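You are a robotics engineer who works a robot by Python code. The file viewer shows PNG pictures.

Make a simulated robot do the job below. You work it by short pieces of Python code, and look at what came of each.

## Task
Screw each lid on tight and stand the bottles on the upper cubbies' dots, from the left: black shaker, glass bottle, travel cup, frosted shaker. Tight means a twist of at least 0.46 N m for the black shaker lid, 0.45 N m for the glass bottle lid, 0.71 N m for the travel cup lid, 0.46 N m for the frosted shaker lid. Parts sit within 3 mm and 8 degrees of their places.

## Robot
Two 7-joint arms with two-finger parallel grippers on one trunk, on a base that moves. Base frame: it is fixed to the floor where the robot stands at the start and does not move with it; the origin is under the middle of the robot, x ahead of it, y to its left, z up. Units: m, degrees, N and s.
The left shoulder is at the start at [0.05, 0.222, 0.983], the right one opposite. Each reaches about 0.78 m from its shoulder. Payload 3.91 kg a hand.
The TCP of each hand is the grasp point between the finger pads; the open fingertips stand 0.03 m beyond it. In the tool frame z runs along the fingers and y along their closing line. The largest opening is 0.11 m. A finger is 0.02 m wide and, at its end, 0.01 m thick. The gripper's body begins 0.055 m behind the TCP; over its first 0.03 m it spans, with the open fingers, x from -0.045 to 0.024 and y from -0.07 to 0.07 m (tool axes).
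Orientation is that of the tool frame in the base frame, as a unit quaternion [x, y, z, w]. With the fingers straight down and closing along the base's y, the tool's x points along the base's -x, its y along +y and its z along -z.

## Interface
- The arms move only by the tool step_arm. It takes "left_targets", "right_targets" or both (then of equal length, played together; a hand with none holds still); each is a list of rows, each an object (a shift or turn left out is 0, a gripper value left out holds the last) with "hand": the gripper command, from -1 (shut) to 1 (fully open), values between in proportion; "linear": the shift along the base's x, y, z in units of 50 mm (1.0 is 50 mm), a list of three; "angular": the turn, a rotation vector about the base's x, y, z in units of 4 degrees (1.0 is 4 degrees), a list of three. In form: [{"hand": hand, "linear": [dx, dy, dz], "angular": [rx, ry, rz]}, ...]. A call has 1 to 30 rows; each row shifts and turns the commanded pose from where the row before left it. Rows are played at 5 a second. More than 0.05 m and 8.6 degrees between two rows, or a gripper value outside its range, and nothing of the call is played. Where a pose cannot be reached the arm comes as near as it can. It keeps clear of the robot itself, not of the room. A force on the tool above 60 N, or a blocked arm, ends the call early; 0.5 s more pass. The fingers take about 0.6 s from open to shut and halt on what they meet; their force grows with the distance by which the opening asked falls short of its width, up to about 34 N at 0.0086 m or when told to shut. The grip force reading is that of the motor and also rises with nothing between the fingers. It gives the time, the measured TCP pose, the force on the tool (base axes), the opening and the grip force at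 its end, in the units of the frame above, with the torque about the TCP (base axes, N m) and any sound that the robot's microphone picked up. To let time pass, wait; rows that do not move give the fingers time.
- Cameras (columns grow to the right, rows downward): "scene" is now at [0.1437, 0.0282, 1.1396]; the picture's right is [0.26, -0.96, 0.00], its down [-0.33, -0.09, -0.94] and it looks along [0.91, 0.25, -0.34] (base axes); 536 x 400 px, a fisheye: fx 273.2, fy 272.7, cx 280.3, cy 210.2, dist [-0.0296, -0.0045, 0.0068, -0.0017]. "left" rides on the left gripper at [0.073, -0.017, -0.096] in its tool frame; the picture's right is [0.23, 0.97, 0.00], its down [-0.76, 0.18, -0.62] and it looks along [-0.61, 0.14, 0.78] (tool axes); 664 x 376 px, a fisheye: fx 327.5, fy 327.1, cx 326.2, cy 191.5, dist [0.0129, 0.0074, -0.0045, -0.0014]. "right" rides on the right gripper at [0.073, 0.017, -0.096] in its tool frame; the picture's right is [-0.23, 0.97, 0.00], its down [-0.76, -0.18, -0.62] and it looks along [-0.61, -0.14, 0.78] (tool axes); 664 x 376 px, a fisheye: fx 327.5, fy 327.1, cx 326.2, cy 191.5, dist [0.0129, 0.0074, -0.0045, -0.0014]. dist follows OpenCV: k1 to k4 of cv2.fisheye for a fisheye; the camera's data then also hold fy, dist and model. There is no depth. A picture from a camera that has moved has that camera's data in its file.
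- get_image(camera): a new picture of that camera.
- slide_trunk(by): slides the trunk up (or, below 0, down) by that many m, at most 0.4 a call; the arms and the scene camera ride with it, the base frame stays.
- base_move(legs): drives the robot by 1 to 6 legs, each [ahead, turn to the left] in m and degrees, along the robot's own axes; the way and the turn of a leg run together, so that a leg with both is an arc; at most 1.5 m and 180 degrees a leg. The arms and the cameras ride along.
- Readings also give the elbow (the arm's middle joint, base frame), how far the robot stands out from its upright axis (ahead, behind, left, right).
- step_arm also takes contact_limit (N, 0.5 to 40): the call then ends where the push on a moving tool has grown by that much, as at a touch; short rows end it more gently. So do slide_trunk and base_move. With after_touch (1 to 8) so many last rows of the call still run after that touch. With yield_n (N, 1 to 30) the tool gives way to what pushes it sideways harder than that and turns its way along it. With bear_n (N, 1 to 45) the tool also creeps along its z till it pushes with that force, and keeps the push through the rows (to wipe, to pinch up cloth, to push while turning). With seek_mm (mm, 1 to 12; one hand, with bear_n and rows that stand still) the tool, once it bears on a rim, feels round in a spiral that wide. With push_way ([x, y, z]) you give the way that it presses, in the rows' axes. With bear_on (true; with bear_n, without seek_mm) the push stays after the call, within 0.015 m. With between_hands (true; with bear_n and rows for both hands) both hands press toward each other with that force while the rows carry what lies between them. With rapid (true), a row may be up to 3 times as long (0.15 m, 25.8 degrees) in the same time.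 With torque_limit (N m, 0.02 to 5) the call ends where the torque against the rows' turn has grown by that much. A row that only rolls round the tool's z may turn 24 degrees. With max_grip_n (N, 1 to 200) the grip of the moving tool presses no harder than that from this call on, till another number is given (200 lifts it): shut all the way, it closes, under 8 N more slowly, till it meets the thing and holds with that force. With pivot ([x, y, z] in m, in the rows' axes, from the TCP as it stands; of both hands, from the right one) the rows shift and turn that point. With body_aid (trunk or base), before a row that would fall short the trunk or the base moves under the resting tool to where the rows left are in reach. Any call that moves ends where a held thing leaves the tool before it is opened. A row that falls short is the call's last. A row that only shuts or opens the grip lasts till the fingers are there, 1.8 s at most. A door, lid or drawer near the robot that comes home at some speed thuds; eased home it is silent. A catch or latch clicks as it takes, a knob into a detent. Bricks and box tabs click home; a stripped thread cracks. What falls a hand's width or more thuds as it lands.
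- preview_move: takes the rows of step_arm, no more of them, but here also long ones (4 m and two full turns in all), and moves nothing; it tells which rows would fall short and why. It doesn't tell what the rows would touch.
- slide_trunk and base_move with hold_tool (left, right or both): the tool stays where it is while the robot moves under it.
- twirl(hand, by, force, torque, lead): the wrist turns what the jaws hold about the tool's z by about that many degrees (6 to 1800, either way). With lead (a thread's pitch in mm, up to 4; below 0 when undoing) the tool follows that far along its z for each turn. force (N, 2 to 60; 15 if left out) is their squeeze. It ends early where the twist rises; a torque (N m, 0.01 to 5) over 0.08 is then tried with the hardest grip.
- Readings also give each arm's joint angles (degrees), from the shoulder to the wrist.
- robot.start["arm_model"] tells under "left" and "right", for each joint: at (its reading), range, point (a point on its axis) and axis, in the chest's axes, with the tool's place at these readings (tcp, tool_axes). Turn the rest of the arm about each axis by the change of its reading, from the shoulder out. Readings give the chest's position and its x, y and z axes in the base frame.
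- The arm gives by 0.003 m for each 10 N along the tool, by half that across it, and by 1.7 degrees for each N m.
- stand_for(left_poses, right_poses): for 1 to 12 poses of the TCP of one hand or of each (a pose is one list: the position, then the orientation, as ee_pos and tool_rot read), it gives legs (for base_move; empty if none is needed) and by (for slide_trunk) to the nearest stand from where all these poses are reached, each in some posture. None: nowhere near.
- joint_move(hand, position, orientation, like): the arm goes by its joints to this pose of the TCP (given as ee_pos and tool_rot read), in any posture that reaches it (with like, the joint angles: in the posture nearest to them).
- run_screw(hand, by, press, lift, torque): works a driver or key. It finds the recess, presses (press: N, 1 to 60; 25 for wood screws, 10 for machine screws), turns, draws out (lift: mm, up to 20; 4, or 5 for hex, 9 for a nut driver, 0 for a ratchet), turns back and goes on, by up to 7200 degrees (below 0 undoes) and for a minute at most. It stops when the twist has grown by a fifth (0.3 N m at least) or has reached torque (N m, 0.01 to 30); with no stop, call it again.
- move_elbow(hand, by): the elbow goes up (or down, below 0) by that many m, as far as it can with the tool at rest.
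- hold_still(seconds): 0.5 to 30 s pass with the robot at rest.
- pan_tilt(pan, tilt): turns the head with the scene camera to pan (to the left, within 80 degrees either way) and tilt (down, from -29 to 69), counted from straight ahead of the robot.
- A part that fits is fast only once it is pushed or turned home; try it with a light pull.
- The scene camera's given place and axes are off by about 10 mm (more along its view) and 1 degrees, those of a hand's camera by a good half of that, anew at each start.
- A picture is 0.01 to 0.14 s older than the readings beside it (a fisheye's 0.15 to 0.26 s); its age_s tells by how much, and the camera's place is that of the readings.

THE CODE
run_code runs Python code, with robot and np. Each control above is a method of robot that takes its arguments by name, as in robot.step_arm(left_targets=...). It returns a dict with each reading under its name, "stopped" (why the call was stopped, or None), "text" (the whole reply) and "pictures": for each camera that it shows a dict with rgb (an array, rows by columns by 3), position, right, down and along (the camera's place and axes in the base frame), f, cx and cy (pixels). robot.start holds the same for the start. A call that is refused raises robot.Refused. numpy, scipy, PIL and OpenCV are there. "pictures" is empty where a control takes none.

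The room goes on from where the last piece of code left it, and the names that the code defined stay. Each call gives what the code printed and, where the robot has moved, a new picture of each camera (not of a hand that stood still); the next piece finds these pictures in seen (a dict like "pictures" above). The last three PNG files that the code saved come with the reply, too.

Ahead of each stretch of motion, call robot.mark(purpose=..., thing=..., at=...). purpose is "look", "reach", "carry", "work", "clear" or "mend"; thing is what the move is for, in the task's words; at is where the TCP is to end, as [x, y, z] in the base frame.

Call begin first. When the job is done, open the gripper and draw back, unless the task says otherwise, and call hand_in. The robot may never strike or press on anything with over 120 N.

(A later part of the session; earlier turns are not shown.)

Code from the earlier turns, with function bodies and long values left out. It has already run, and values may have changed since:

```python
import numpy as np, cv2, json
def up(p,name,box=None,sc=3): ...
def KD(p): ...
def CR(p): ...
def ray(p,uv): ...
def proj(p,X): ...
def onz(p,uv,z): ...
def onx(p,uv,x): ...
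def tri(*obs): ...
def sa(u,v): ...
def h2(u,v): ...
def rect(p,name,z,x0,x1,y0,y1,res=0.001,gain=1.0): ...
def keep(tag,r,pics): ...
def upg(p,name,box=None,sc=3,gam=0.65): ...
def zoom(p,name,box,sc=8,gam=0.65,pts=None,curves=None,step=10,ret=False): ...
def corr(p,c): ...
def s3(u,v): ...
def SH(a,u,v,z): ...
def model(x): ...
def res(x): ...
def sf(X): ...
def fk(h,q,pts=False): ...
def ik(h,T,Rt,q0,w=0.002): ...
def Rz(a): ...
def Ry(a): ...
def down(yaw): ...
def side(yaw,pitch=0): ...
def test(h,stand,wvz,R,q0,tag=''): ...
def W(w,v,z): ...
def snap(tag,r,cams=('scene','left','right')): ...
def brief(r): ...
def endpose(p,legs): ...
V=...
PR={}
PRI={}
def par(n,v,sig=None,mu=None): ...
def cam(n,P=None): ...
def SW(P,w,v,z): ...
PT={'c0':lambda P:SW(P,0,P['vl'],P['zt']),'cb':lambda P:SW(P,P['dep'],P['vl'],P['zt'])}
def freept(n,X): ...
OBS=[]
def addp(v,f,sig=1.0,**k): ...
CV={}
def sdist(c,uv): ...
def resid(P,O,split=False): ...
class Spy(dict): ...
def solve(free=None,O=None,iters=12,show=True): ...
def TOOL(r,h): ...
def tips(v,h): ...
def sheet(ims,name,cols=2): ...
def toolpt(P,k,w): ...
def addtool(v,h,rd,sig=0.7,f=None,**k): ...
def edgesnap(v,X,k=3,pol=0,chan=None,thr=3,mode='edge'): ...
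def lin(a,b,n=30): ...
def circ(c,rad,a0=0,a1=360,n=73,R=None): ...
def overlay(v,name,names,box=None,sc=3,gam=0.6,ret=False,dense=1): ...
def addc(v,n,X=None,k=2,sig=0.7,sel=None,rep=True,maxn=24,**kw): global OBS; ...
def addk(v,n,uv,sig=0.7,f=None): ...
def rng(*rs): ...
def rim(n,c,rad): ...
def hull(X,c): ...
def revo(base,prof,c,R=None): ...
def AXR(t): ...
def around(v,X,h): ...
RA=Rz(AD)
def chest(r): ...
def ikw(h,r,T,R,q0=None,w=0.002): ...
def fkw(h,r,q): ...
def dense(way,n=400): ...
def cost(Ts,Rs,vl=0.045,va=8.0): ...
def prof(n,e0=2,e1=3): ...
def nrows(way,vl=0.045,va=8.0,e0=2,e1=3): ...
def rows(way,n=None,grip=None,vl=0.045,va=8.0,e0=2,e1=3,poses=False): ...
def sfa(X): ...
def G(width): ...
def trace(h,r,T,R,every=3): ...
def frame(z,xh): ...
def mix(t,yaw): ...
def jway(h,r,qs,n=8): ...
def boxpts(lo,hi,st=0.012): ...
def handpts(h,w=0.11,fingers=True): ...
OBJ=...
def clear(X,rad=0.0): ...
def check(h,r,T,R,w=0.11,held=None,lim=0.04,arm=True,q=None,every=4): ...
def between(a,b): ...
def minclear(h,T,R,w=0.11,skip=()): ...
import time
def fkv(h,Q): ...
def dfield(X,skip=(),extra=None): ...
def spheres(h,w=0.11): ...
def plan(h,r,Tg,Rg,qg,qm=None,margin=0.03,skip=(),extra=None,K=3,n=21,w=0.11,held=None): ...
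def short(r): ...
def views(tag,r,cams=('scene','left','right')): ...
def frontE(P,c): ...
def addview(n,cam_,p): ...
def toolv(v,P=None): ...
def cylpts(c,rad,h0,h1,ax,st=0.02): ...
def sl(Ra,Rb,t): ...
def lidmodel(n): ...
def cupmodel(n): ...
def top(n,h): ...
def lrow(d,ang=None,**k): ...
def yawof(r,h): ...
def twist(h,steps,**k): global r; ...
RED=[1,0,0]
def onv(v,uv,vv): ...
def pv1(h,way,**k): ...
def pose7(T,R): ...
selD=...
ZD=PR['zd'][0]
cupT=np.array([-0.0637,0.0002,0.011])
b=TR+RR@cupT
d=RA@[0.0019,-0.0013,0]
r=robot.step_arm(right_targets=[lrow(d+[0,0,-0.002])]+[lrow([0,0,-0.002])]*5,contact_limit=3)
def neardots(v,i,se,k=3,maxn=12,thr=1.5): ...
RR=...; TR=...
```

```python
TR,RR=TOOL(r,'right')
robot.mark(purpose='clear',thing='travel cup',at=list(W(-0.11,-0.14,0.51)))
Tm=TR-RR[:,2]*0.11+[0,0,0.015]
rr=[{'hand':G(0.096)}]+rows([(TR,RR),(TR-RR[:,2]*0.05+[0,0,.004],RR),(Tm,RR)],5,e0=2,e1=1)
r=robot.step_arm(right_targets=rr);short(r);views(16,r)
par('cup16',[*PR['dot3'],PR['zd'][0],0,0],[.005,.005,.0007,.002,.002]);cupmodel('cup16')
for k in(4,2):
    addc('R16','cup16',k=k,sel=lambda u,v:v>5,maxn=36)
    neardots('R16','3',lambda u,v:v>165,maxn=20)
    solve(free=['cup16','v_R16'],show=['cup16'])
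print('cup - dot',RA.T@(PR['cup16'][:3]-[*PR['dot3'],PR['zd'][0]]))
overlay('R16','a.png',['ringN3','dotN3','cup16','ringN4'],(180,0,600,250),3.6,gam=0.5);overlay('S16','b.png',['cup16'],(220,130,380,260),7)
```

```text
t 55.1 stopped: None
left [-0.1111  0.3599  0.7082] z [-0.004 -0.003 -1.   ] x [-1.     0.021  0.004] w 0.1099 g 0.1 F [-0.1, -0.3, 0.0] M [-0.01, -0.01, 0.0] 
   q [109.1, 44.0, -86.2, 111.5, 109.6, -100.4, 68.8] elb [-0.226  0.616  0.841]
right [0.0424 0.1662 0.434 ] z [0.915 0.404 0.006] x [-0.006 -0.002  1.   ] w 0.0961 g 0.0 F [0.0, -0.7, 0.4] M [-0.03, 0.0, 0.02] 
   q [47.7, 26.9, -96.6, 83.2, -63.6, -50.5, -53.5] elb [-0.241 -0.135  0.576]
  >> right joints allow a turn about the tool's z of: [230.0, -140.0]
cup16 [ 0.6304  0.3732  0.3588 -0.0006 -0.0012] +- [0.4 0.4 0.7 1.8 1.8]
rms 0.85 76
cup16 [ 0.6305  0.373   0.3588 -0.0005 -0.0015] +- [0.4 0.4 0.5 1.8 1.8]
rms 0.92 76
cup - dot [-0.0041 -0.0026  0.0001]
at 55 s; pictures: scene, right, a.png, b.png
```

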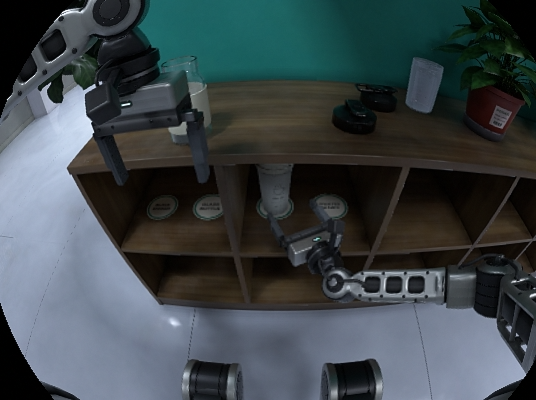

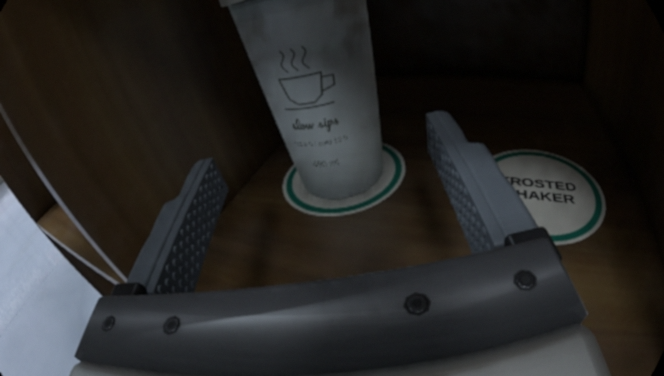

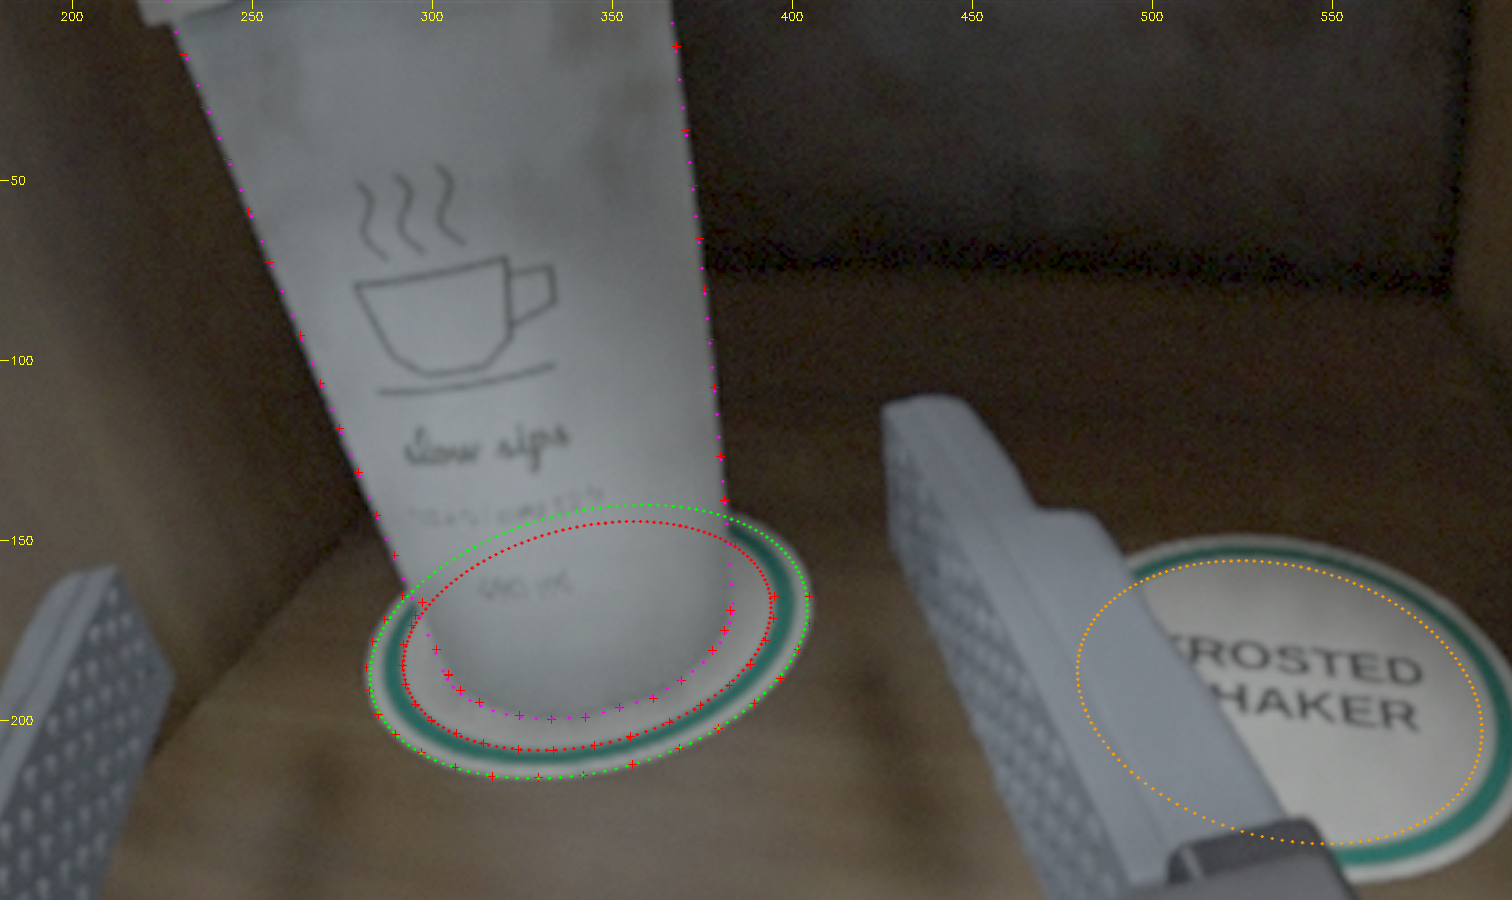

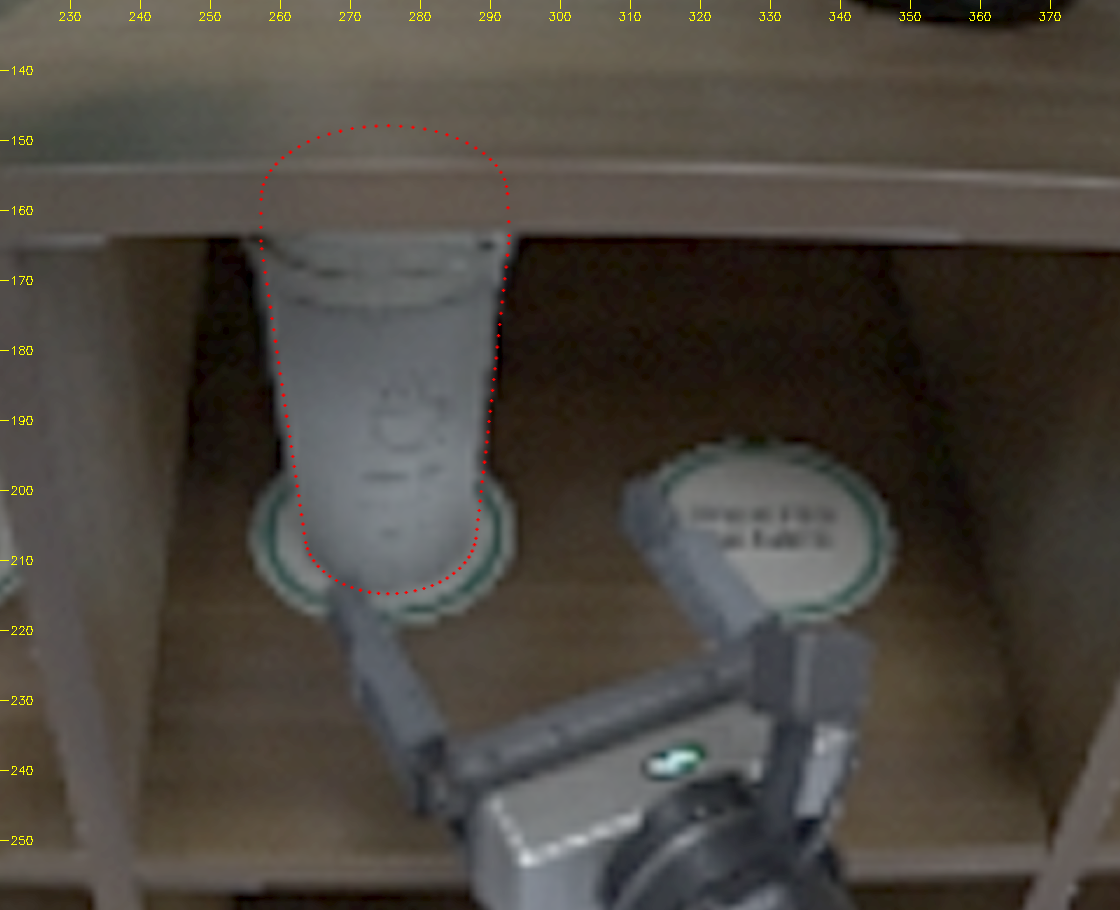

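```python
par('cup16',[*PR['dot3'],0.3575,0,0],[.01,.01,.003,.001,.001])
for k in(3,2):
    addc('R16','cup16',k=k,pol=1,sel=lambda u,v:(v>12)&(((u>340)&(v<138))|((u<300)&(v<158))),maxn=30)
    addc('S16','cup16',k=k,pol=1,sel=lambda u,v:(v>175)&(v<196),maxn=16)
    addc('L16','cup16',k=k,pol=1,sel=lambda u,v:((u<180)&(u>168)&(v>178)&(v<198))|((u>215)&(u<224)&(v>194)&(v<208)),maxn=16)
    for v in('L16','S16'):
        for i in '1234':
            se={('L16','3'):lambda u,v:(v<165)|((u>228)&(u<234)),('S16','3'):lambda u,v:(v>201)&((u<266)|(u>277)),('S16','4'):lambda u,v:(u>325)&(v<214)}.get((v,i),selD.get((v[0]+'13',i),0))
            if se!=0: addc(v,'ring'+i,k=1.5,pol=1,chan=RED,sel=se,sig=0.6,maxn=16)
    solve(free=['cup16','v_R16','v_S16','v_L16'],show=['cup16','v_R16','v_S16','v_L16'])
print('cup - dot',RA.T@(PR['cup16'][:3]-[*PR['dot3'],PR['zd'][0]]))
print(sfa(toolv('R15')[0]),sfa(toolv('R16')[0]))
sheet([overlay('L16',None,['cup16','ring3'],(150,120,270,220),7,ret=True),overlay('S16',None,['cup16','ring3'],(245,155,305,225),10,ret=True)],'a.png')
sheet([overlay('R16',None,['cup16'],(270,120,410,220),6,0.9,ret=True),overlay('R4',None,['cup'],(270,110,410,210),6,0.9,ret=True)],'b.png')
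```

```text
v_S16 [ 0.0003  0.0005  0.0003  0.0001  0.     -0.0002] +- [0.8 0.8 1.2 0.5 0.5 0.5]
v_L16 [ 0.0003  0.0005 -0.0005  0.     -0.0001  0.0002] +- [1.  0.9 1.2 0.5 0.5 0.5]
v_R16 [ 0.0031  0.0012 -0.0009  0.0001 -0.0022  0.0022] +- [1.4 1.4 1.6 0.4 0.3 0.5]
cup16 [ 0.6321  0.3749  0.3521 -0.0001 -0.0002] +- [0.4 0.3 1.8 1.  1. ]
rms 0.54 214
v_S16 [ 0.0003  0.0005  0.0003  0.0001  0.     -0.0003] +- [0.8 0.8 1.2 0.5 0.5 0.5]
v_L16 [ 0.0004  0.0007 -0.0006 -0.0001 -0.0001  0.0002] +- [0.9 0.9 1.2 0.5 0.5 0.5]
v_R16 [ 0.0032  0.0012 -0.0009  0.0001 -0.0022  0.0022] +- [1.4 1.4 1.6 0.4 0.3 0.5]
cup16 [ 0.6321  0.3749  0.352  -0.0001 -0.0002] +- [0.4 0.3 1.8 1.  1. ]
rms 0.55 213
cup - dot [-0.002  -0.0011 -0.0067]
[0.1435 0.2143 0.4193] [0.0456 0.1696 0.4355]
at 55 s; pictures: a.png, b.png
```

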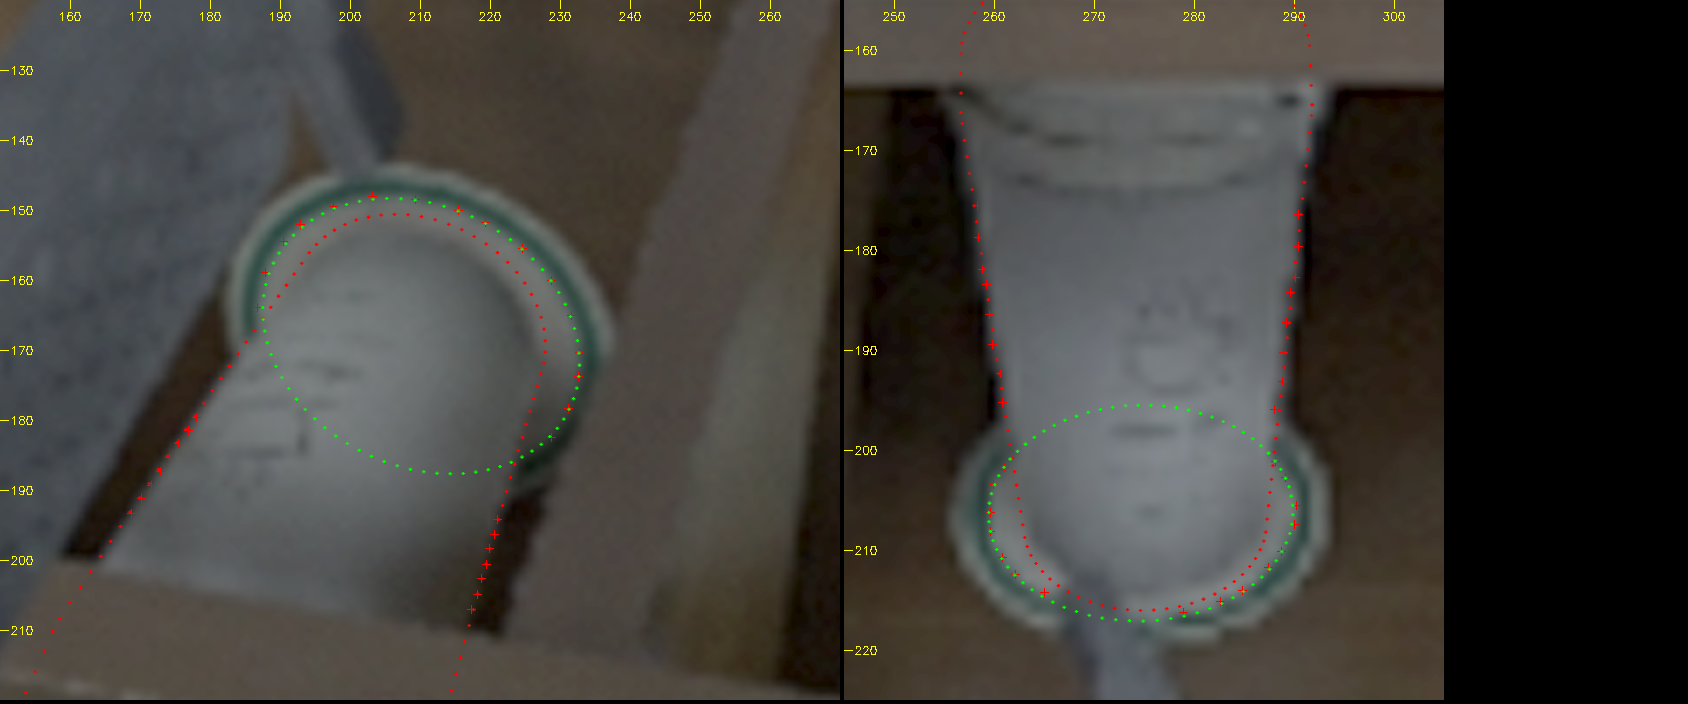

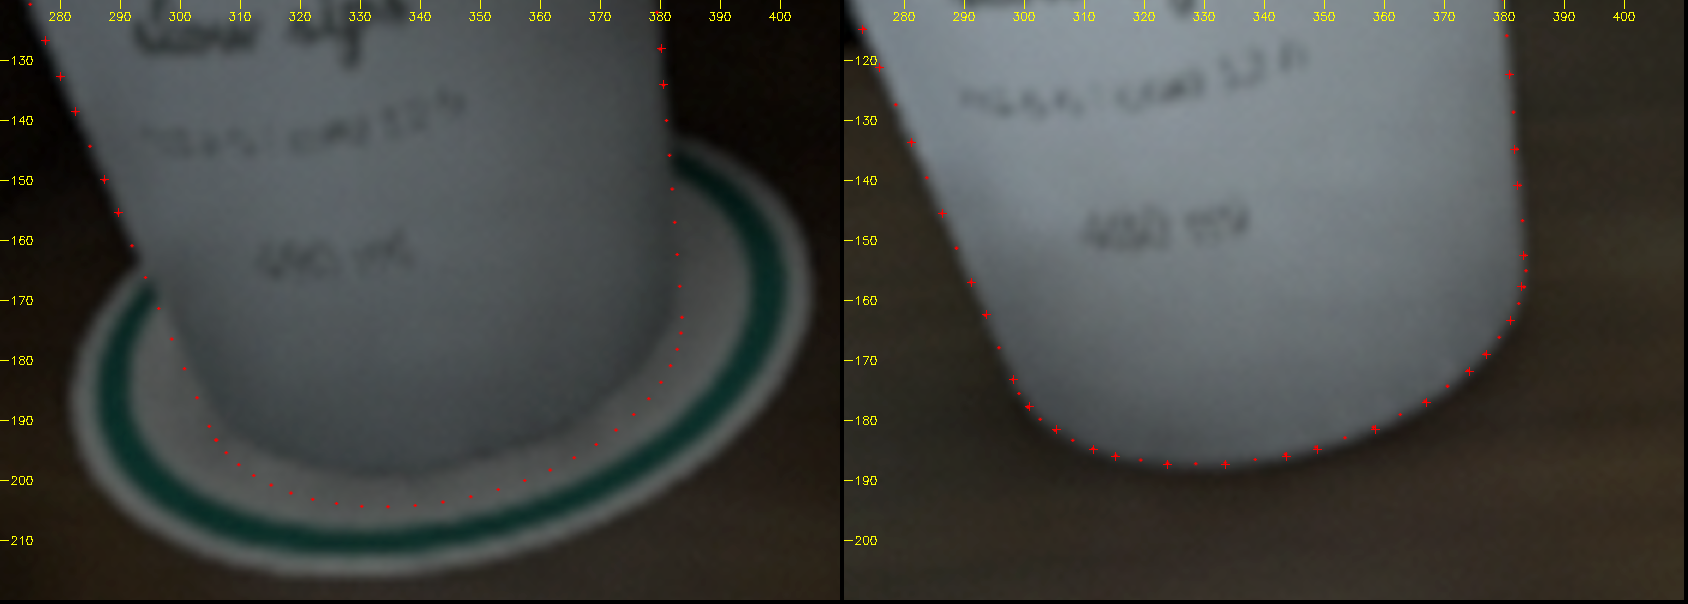

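```python
sheet([zoom(V['R4'][1],None,(265,10,345,160),7,0.9,ret=True),zoom(V['R16'][1],None,(270,35,350,185),7,0.7,ret=True),zoom(V['R15'][1],None,(200,85,360,275),5,0.6,ret=True)],'a.png',3)
```

```text
at 55 s; pictures: none, as the robot has not moved
```

View /workdir/runs/start0/a.png

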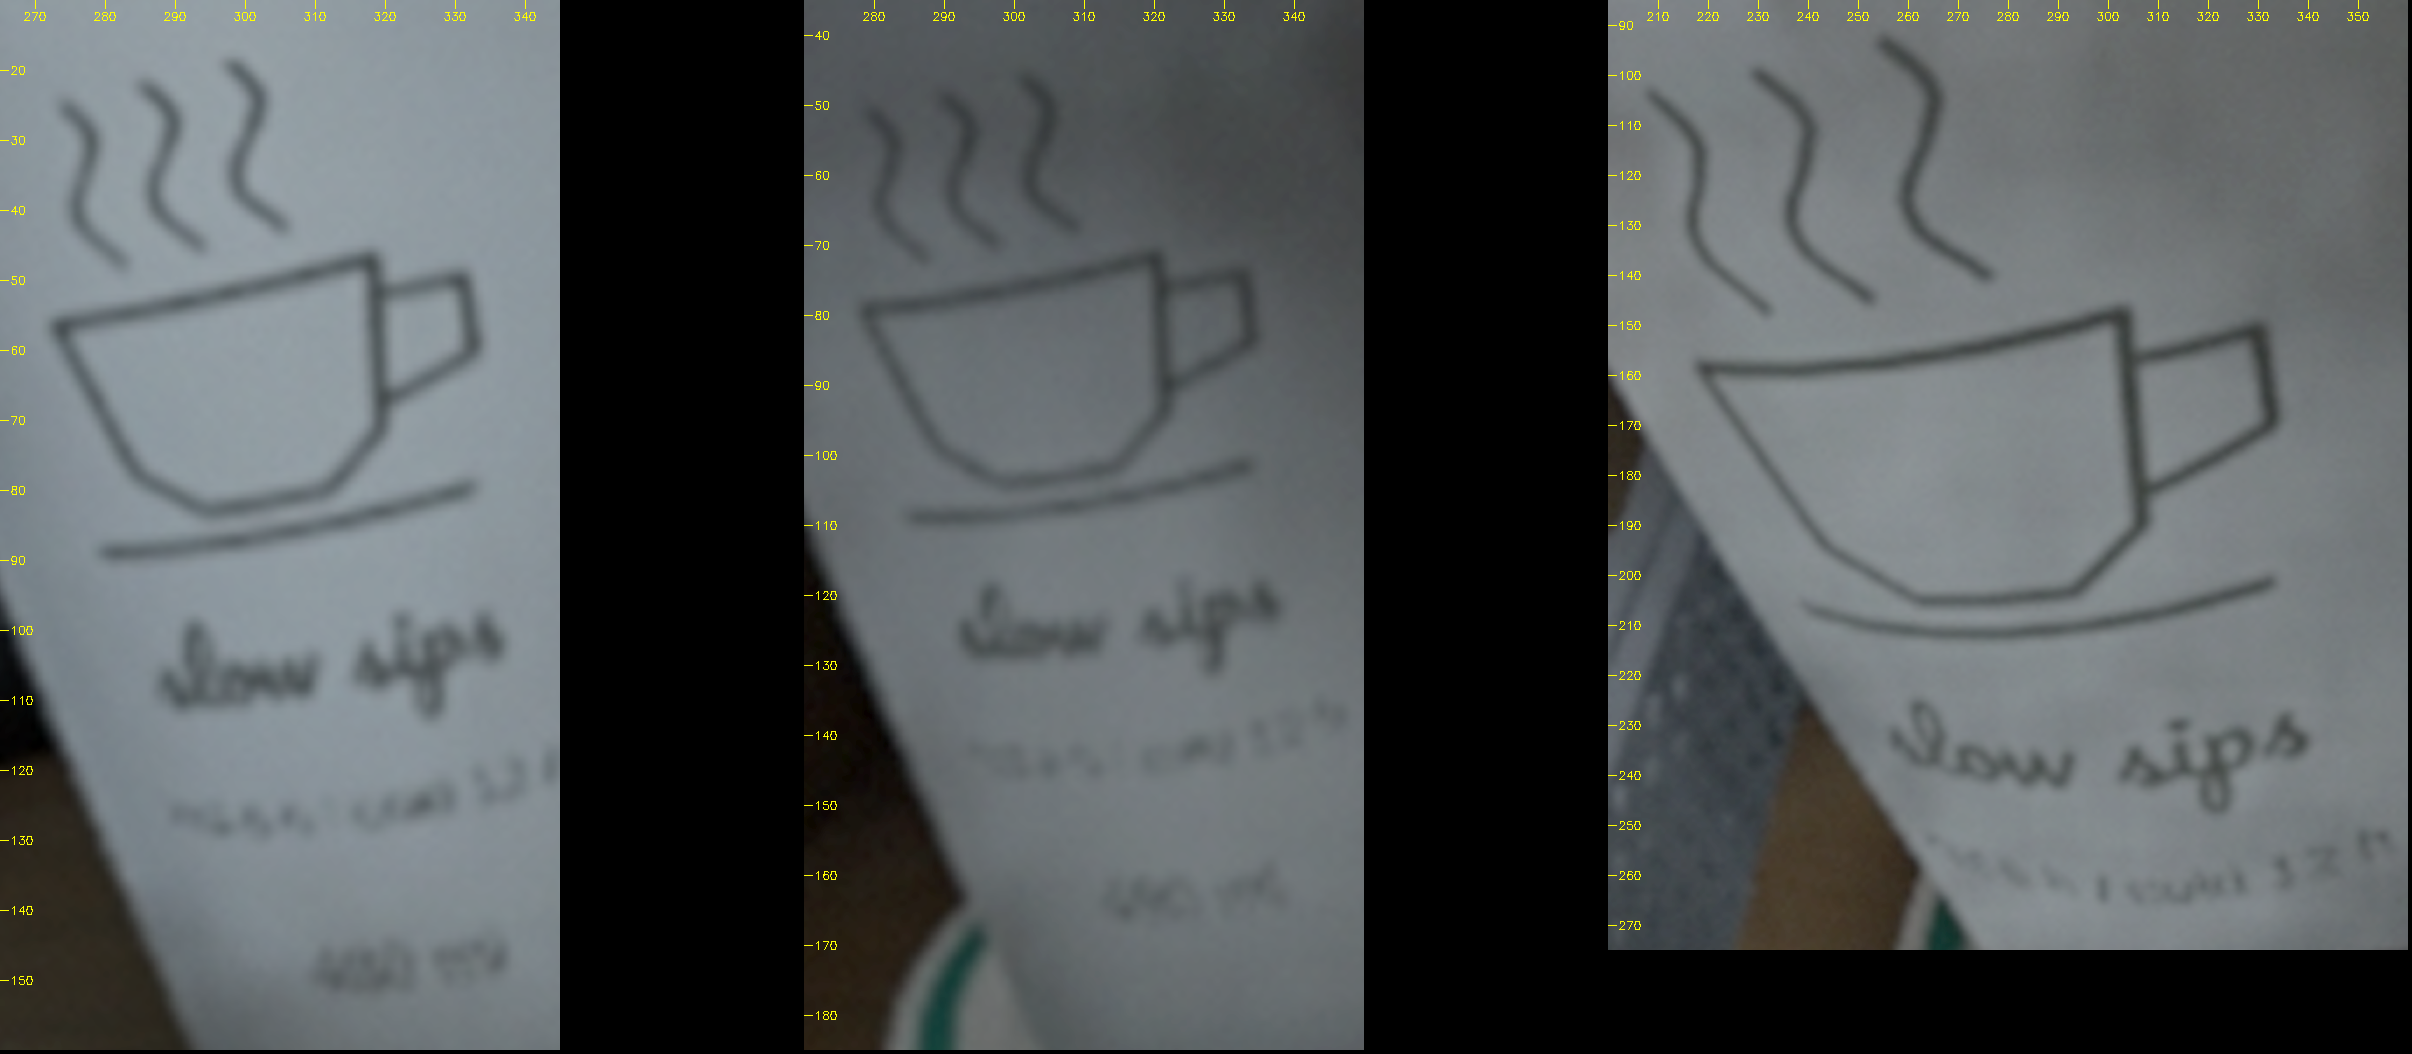

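```python
LM={'R4':[(272.9,56.4),(318.3,46.9),(331,49.4),(294.6,83.3),(312.1,80.1),(298,19.3),(332.6,79.6),(326.6,111.4),(323.7,147.6)],
'R16':[(278.6,79.3),(320.3,71.7),(332.7,74),(298.4,104.3),(314.9,101.7),(301.4,46.1),(333.6,101.4),(328.4,130.3),(326,163)],
'R15':[(218.4,158.2),(303.2,147.6),(330.4,150.8),(262.2,205),(293.8,203.4),(254.8,93.4),(332.8,201.2),(321.6,245.6)]}
par('cup16',[*PR['dot3'],0.358,0,0],[.01,.01,.002,.001,.001]);par('cup15',[*PR['dot3'],0.358,0,0],[.01,.01,.002,.01,.01]);cupmodel('cup15');par('y16',0.25,1);par('y15',0.25,1)
def lmk(P,j,base,yaw,R=np.eye(3)):
    ph,h=P['lm%d'%j];rr_=P['cupP'][0]+(P['cupP'][1]-P['cupP'][0])*(h-0.004)/0.141
    return np.array(base)+R@[rr_*np.cos(ph+yaw),rr_*np.sin(ph+yaw),h]
for j in range(9):
    par('lm%d'%j,[np.pi+0.37,0.07],[1,0.1])
    PT['lmR4%d'%j]=lambda P,j=j:lmk(P,j,[*P['cupin'][:2],P['zt'][0]],0)
    PT['lmR16%d'%j]=lambda P,j=j:lmk(P,j,P['cup16'][:3],P['y16'][0],AXR(P['cup16'][3:]))
    PT['lmR15%d'%j]=lambda P,j=j:lmk(P,j,P['cup15'][:3],P['y15'][0],AXR(P['cup15'][3:]))
OBS[:]=[o for o in OBS if not o[2].startswith('lm')]
for v in LM:
    for j,uv in enumerate(LM[v]): OBS.append((v,'p','lm%s%d'%(v,j),np.array(uv),0.4))
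solve(free=['lm%d'%j for j in range(9)],O=[o for o in OBS if o[2].startswith('lmR4')],show=False)
addc('R15','cup15',k=4,pol=1,sel=lambda u,v:((v<110)|(u<300)&(v<170))&(v>22),maxn=24)
PRI['v_R16']=(np.zeros(6),np.r_[[0.003]*3,[0.002]*3])
neardots('R16','4',lambda u,v:u>565,maxn=12)
solve(show=['cup16','cup15','y15','y16','v_R16','v_R15','zd','zt','dot3','cupP'])
for n in('cup15','cup16'): print(n,'- dot',RA.T@(PR[n][:3]-[*PR['dot3'],PR['zd'][0]]))
TR,RR=toolv('R15');print(RR.T@(PR['cup15'][:3]-TR))
print([e.round(1) for o,e in zip(OBS,resid(PR,OBS,True)) if o[2].startswith('lmR16')])
```

```text
rms 0.0 18
zt [0.6356] +- [0.5]
zd [0.3589] +- [0.5]
dot3 [0.6335 0.3763] +- [0.5 0.4]
cupP [0.0329 0.0414 0.0404] +- [0.1 0.1 0.3]
v_R15 [ 0.0001 -0.0011  0.0003 -0.0006 -0.0002 -0.0002] +- [1.6 1.6 1.3 0.4 0.4 0.4]
v_R16 [-0.0008  0.0003  0.0004  0.0004 -0.0027  0.0053] +- [2.3 2.2 1.5 0.7 0.6 0.5]
cup16 [ 0.6321  0.375   0.357   0.     -0.    ] +- [0.6 0.5 0.5 1.  1. ]
cup15 [0.6325 0.3754 0.3572 0.0025 0.    ] +- [0.6 0.6 0.6 4.9 3.7]
y16 [0.2465] +- [5.4]
y15 [0.2458] +- [5.]
rms 0.53 2912
cup15 - dot [-0.0012 -0.0006 -0.0017]
cup16 - dot [-0.0017 -0.0009 -0.0019]
[-0.0624 -0.0002  0.0107]
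[array([-0.2, -0. ]), array([ 0.8, -0.2]), array([ 0.2, -0.1]), array([0.2, 0.3]), array([-0.1,  0.6]), array([-0.6, -0.4]), array([0.9, 0.2]), array([-0.5, -0.2]), array([-0.5,  0. ])]
at 55 s; pictures: none, as the robot has not moved
```

```python
_views=views
def views(tag,r,cams=('scene','left','right')):
    time.sleep(0.45);_views(tag,r,cams)
OBJ['cupD']=(PR['dot3'],0.047,ZD,ZD+0.195)
TR,RR=TOOL(r,'right');R0_=RA@side(0)
way=[(TR,RR),(W(-0.02,0.115,0.45),RA@side(29)),(W(-0.085,0.04,0.475),RA@side(27)),(W(-0.11,-0.06,0.495),RA@side(12)),(W(-0.10,-0.146,0.51),R0_)]
rr,T2,R2=rows(way,poses=True,grip=1);print(len(rr));check('right',r,T2,R2,0.11,every=4)
pv=robot.preview_move(right_targets=rr)['text'];print(pv)
if 'every row' in pv:
    r=robot.step_arm(right_targets=rr);short(r)
    robot.mark(purpose='reach',thing='frosted shaker',at=list(W(0.232,-0.148,0.697)))
    r=robot.slide_trunk(by=0.222);short(r);views(17,r)
    overlay('S17','a.png',['frost','lidA','lidB'],sc=3);overlay('R17','b.png',['frost','lidA','lidB'],sc=2.4)
```

```text
11
0 [0.042 0.166 0.434] [ 48.  27. -97.  83. -64. -51. -53.] e0 elb [-0.24 -0.14  0.58]
4 [-0.056  0.08   0.462] [  44.   52. -101.  110.  -73.  -53.  -52.] e0 elb [-0.3  -0.24  0.62]
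8 [-0.11  -0.081  0.499] [  40.   77. -102.  123.  -74.  -66.  -46.] e0 elb [-0.39 -0.3   0.69]
11 [-0.1   -0.146  0.51 ] [  41.   83. -101.  122.  -69.  -68.  -43.] e0 elb [-0.41 -0.31  0.72]
right {('hand', 'floor'): (0.028, 0), ('hand', 'div2'): (0.029, 5)}
every row is in reach
t 57.8 stopped: None
left [-0.1111  0.3599  0.7082] z [-0.004 -0.001 -1.   ] x [-1.     0.021  0.004] w 0.1099 g 0.1 F [-0.4, 0.2, -0.2] M [0.0, -0.02, 0.0] 
   q [109.2, 43.9, -86.2, 111.5, 109.7, -100.5, 68.8] elb [-0.223  0.619  0.838]
right [-0.099  -0.1446  0.5091] z [ 1.     0.006 -0.007] x [ 0.007 -0.005  1.   ] w 0.11 g 0.0 F [0.2, -1.3, -0.4] M [0.0, 0.01, -0.01] 
   q [42.3, 82.7, -102.0, 122.0, -68.8, -67.3, -42.7] elb [-0.406 -0.314  0.713]
  >> right joints allow a turn about the tool's z of: [210.0, -130.0]
t 61.3 stopped: None
left [-0.1115  0.3589  0.928 ] z [-0.004 -0.001 -1.   ] x [-1.     0.021  0.004] w 0.1099 g 0.1 F [-0.1, -0.2, -0.4] M [-0.01, 0.02, 0.02] 
   q [109.5, 43.9, -86.3, 111.4, 109.9, -100.5, 68.7] elb [-0.225  0.62   1.059]
right [-0.0993 -0.1441  0.7299] z [ 1.     0.011 -0.004] x [ 0.004 -0.003  1.   ] w 0.11 g 0.1 F [0.0, 0.0, -0.1] M [-0.01, 0.0, -0.01] 
   q [45.4, 82.6, -105.3, 122.0, -68.7, -67.7, -42.6] elb [-0.403 -0.31   0.938]
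at 61 s; pictures: scene, right, left, a.png, b.png
```

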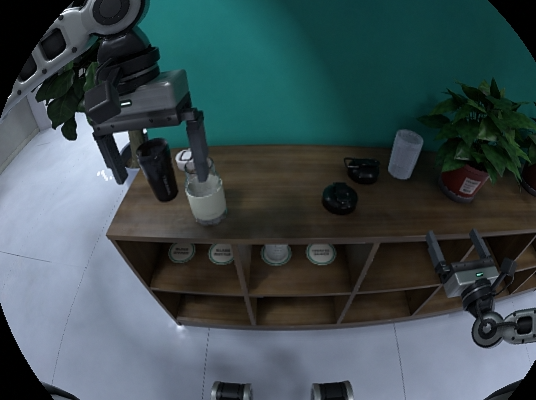

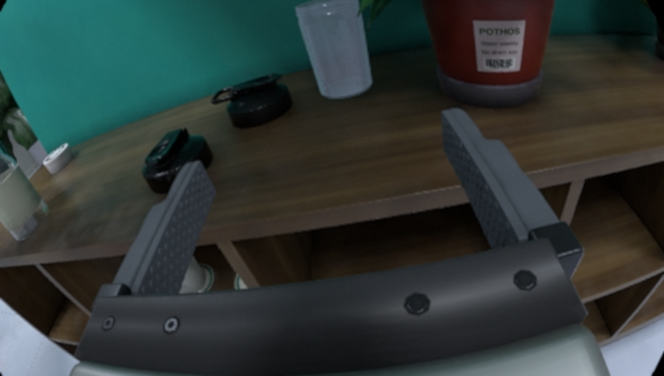

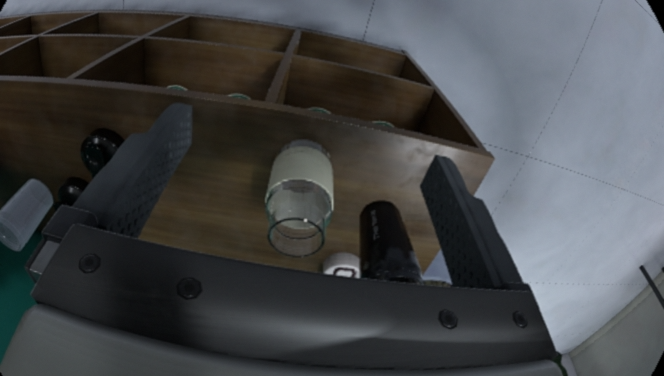

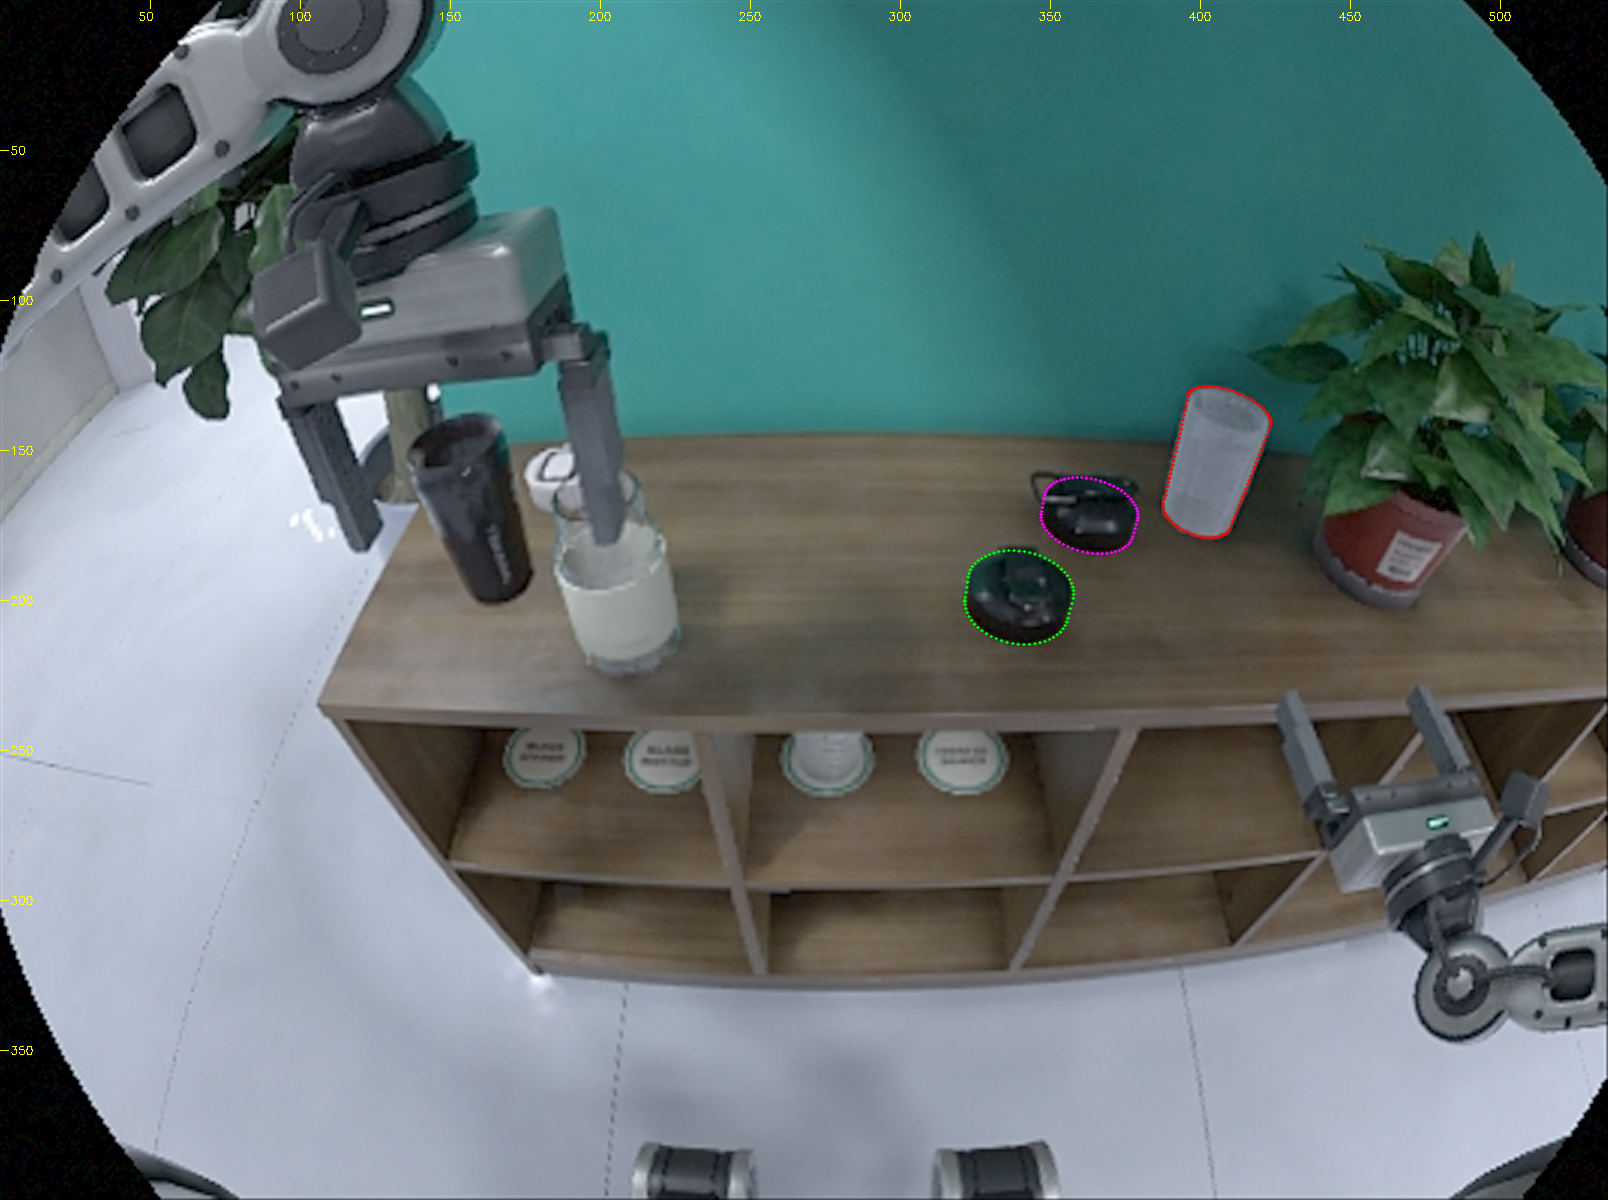

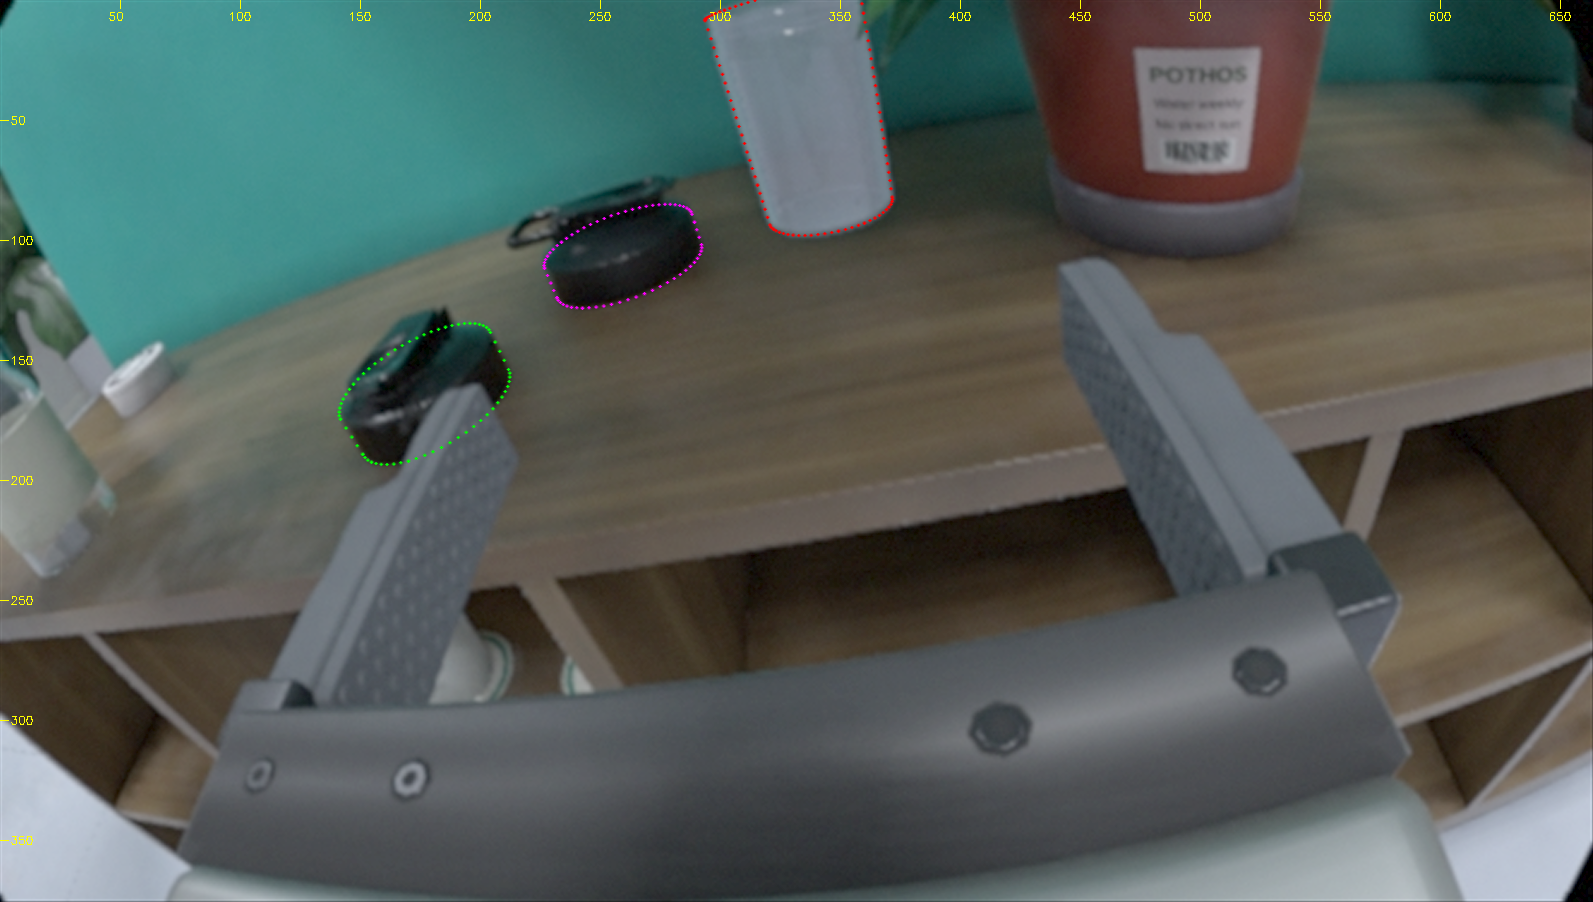

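```python
sheet([zoom(V['S17'][1],None,(385,95,475,195),7,0.6,ret=True),zoom(V['R17'][1],None,(290,0,410,100),6,0.6,ret=True),zoom(V['R5'][1],None,(390,0,490,80),7,0.6,ret=True),zoom(V['S13'][1],None,(400,20,500,110),7,0.6,ret=True)],'a.png',2)
def test2(h,stand,wvz,R,q0,tag=''):
    d,v,zc,hd=stand;C=Rz(hd)
    T=C.T@np.array([wvz[0]+d,wvz[1]-v,wvz[2]-zc])
    q,e=ik(h,T,C.T@R,np.array(q0,float));P=fk(h,q,True)[2]
    print(tag,stand,q.round(0),'err %.1f'%e,'elbow',(C@P[3]+[-d,v,zc]).round(2),'wrist rob',P[5].round(2));return q
for st in[(0.34,0.2,0.985,0),(0.34,0.19,0.985,-10),(0.34,0.19,0.95,-10),(0.34,0.18,0.95,-20)]:
    test2('left',st,(0.112,0.06,0.668),down(0),[85,10,-88,60,95,-75,70],'lidA')
    test2('left',st,(0.226,-0.027,0.668),down(90),[85,10,-88,60,95,-75,150],'lidB')
```

```text
lidA (0.34, 0.2, 0.985, 0) [ 75. -19. -96.  45.  81. -80.  65.] err 0.0 elbow [-0.02  0.31  0.91] wrist rob [ 0.45 -0.14 -0.13]
lidB (0.34, 0.2, 0.985, 0) [ 75. -23. -90.  31.  77. -71. 145.] err 104.6 elbow [-0.03  0.29  0.92] wrist rob [ 0.49 -0.13 -0.12]
lidA (0.34, 0.19, 0.985, -10) [ 77.   0. -96.  65.  81. -79.  77.] err 0.0 elbow [0.03 0.33 0.92] wrist rob [ 0.47 -0.05 -0.13]
lidB (0.34, 0.19, 0.985, -10) [ 76. -23. -90.  16.  81. -74. 139.] err 58.0 elbow [-0.02  0.22  0.92] wrist rob [ 0.54 -0.08 -0.12]
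lidA (0.34, 0.19, 0.95, -10) [ 81.   1. -96.  68.  84. -82.  78.] err 0.0 elbow [0.03 0.33 0.9 ] wrist rob [ 0.47 -0.05 -0.09]
lidB (0.34, 0.19, 0.95, -10) [ 80. -23. -90.  16.  83. -77. 140.] err 53.1 elbow [-0.02  0.22  0.9 ] wrist rob [ 0.54 -0.08 -0.09]
lidA (0.34, 0.18, 0.95, -20) [ 82.  18. -96.  84.  83. -81.  87.] err 0.0 elbow [0.08 0.34 0.91] wrist rob [ 0.47  0.04 -0.09]
lidB (0.34, 0.18, 0.95, -20) [ 81. -18. -92.   8.  88. -80. 136.] err 13.6 elbow [0.   0.17 0.9 ] wrist rob [ 0.59  0.01 -0.09]
at 61 s; pictures: a.png
```

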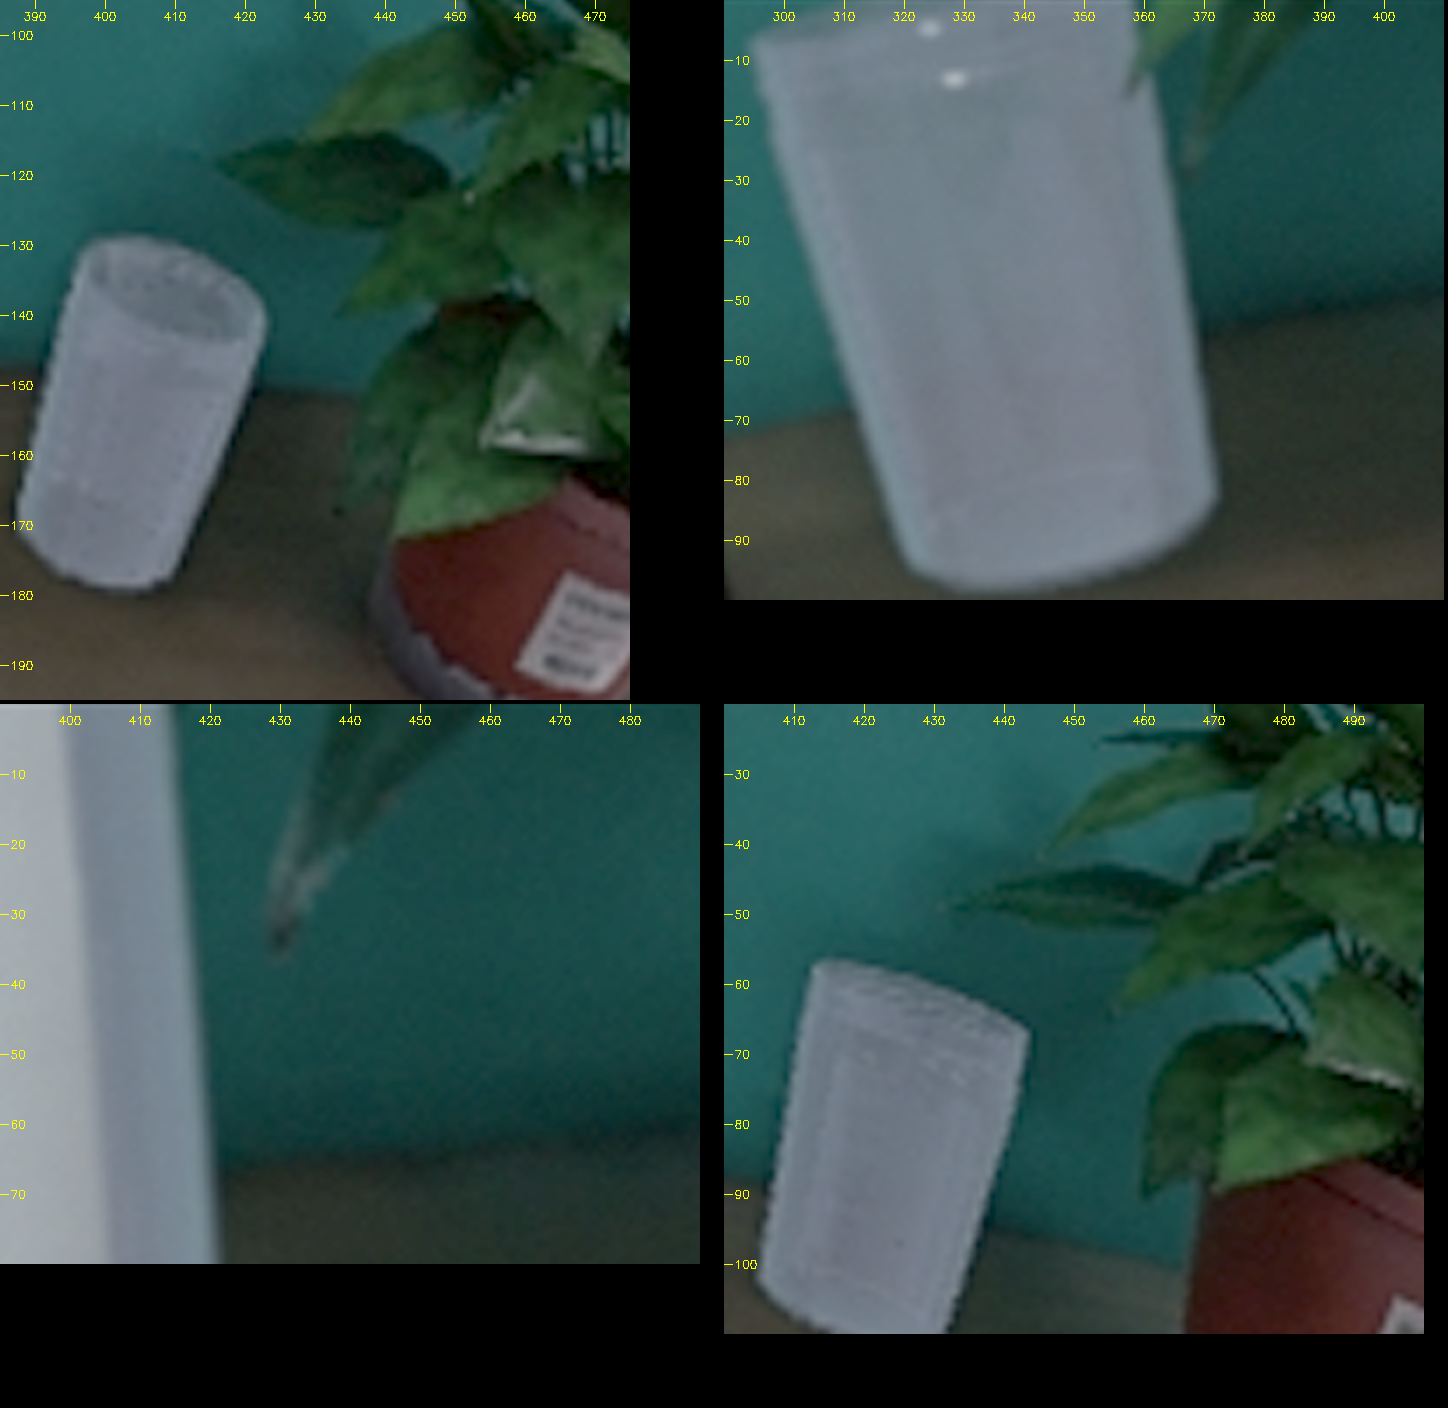

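```python
for n,o in dict(dark=[('S17',(433.5,168)),('S13',(460.5,90.5)),('R17',(368,30)),('R5',(430,36))],light=[('S17',(441.3,172)),('S13',(471,89.5)),('R17',(357.5,16))],up=[('S17',(433,140)),('S13',(456,64))],far=[('S17',(416,118.5)),('S13',(431,49))]).items():
    X,e=tri(*[(cam(v),uv) for v,uv in o]);print(n,sfa(X),e)
print('frost',sfa([*PR['frost'][:2],0]),PR['frost'][2:])
sheet([zoom(V['L2'][1],None,(185,85,305,230),6,0.45,ret=True),zoom(V['L10'][1],None,(380,105,500,245),6,0.45,ret=True),zoom(V['L17'][1],None,(345,190,445,295),6,0.45,ret=True),zoom(V['R10'][1],None,(455,55,664,255),4,0.45,ret=True),zoom(V['L9'][1],None,(430,0,664,125),3.5,0.45,ret=True),zoom(V['S17'][1],None,(130,130,190,210),10,0.45,ret=True)],'a.png',3)
```

```text
dark [ 0.1344 -0.1878  0.7361] [array([0.1, 0.2]), array([-0.5,  0.7]), array([-0.6, -0.7]), array([ 1.5, -3.5])]
light [ 0.0887 -0.1792  0.7595] [array([-0.1,  0.2]), array([-0.1,  0. ]), array([ 0.2, -0.7])]
up [ 0.1917 -0.1974  0.7865] [array([0.5, 0.2]), array([-0.6, -0.3])]
far [ 0.3059 -0.1911  0.7902] [array([-0.4, -0.1]), array([0.4, 0.1])]
frost [ 0.241  -0.1505  0.    ] [0.1272 0.0367 0.0413]
at 61 s; pictures: none, as the robot has not moved
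```

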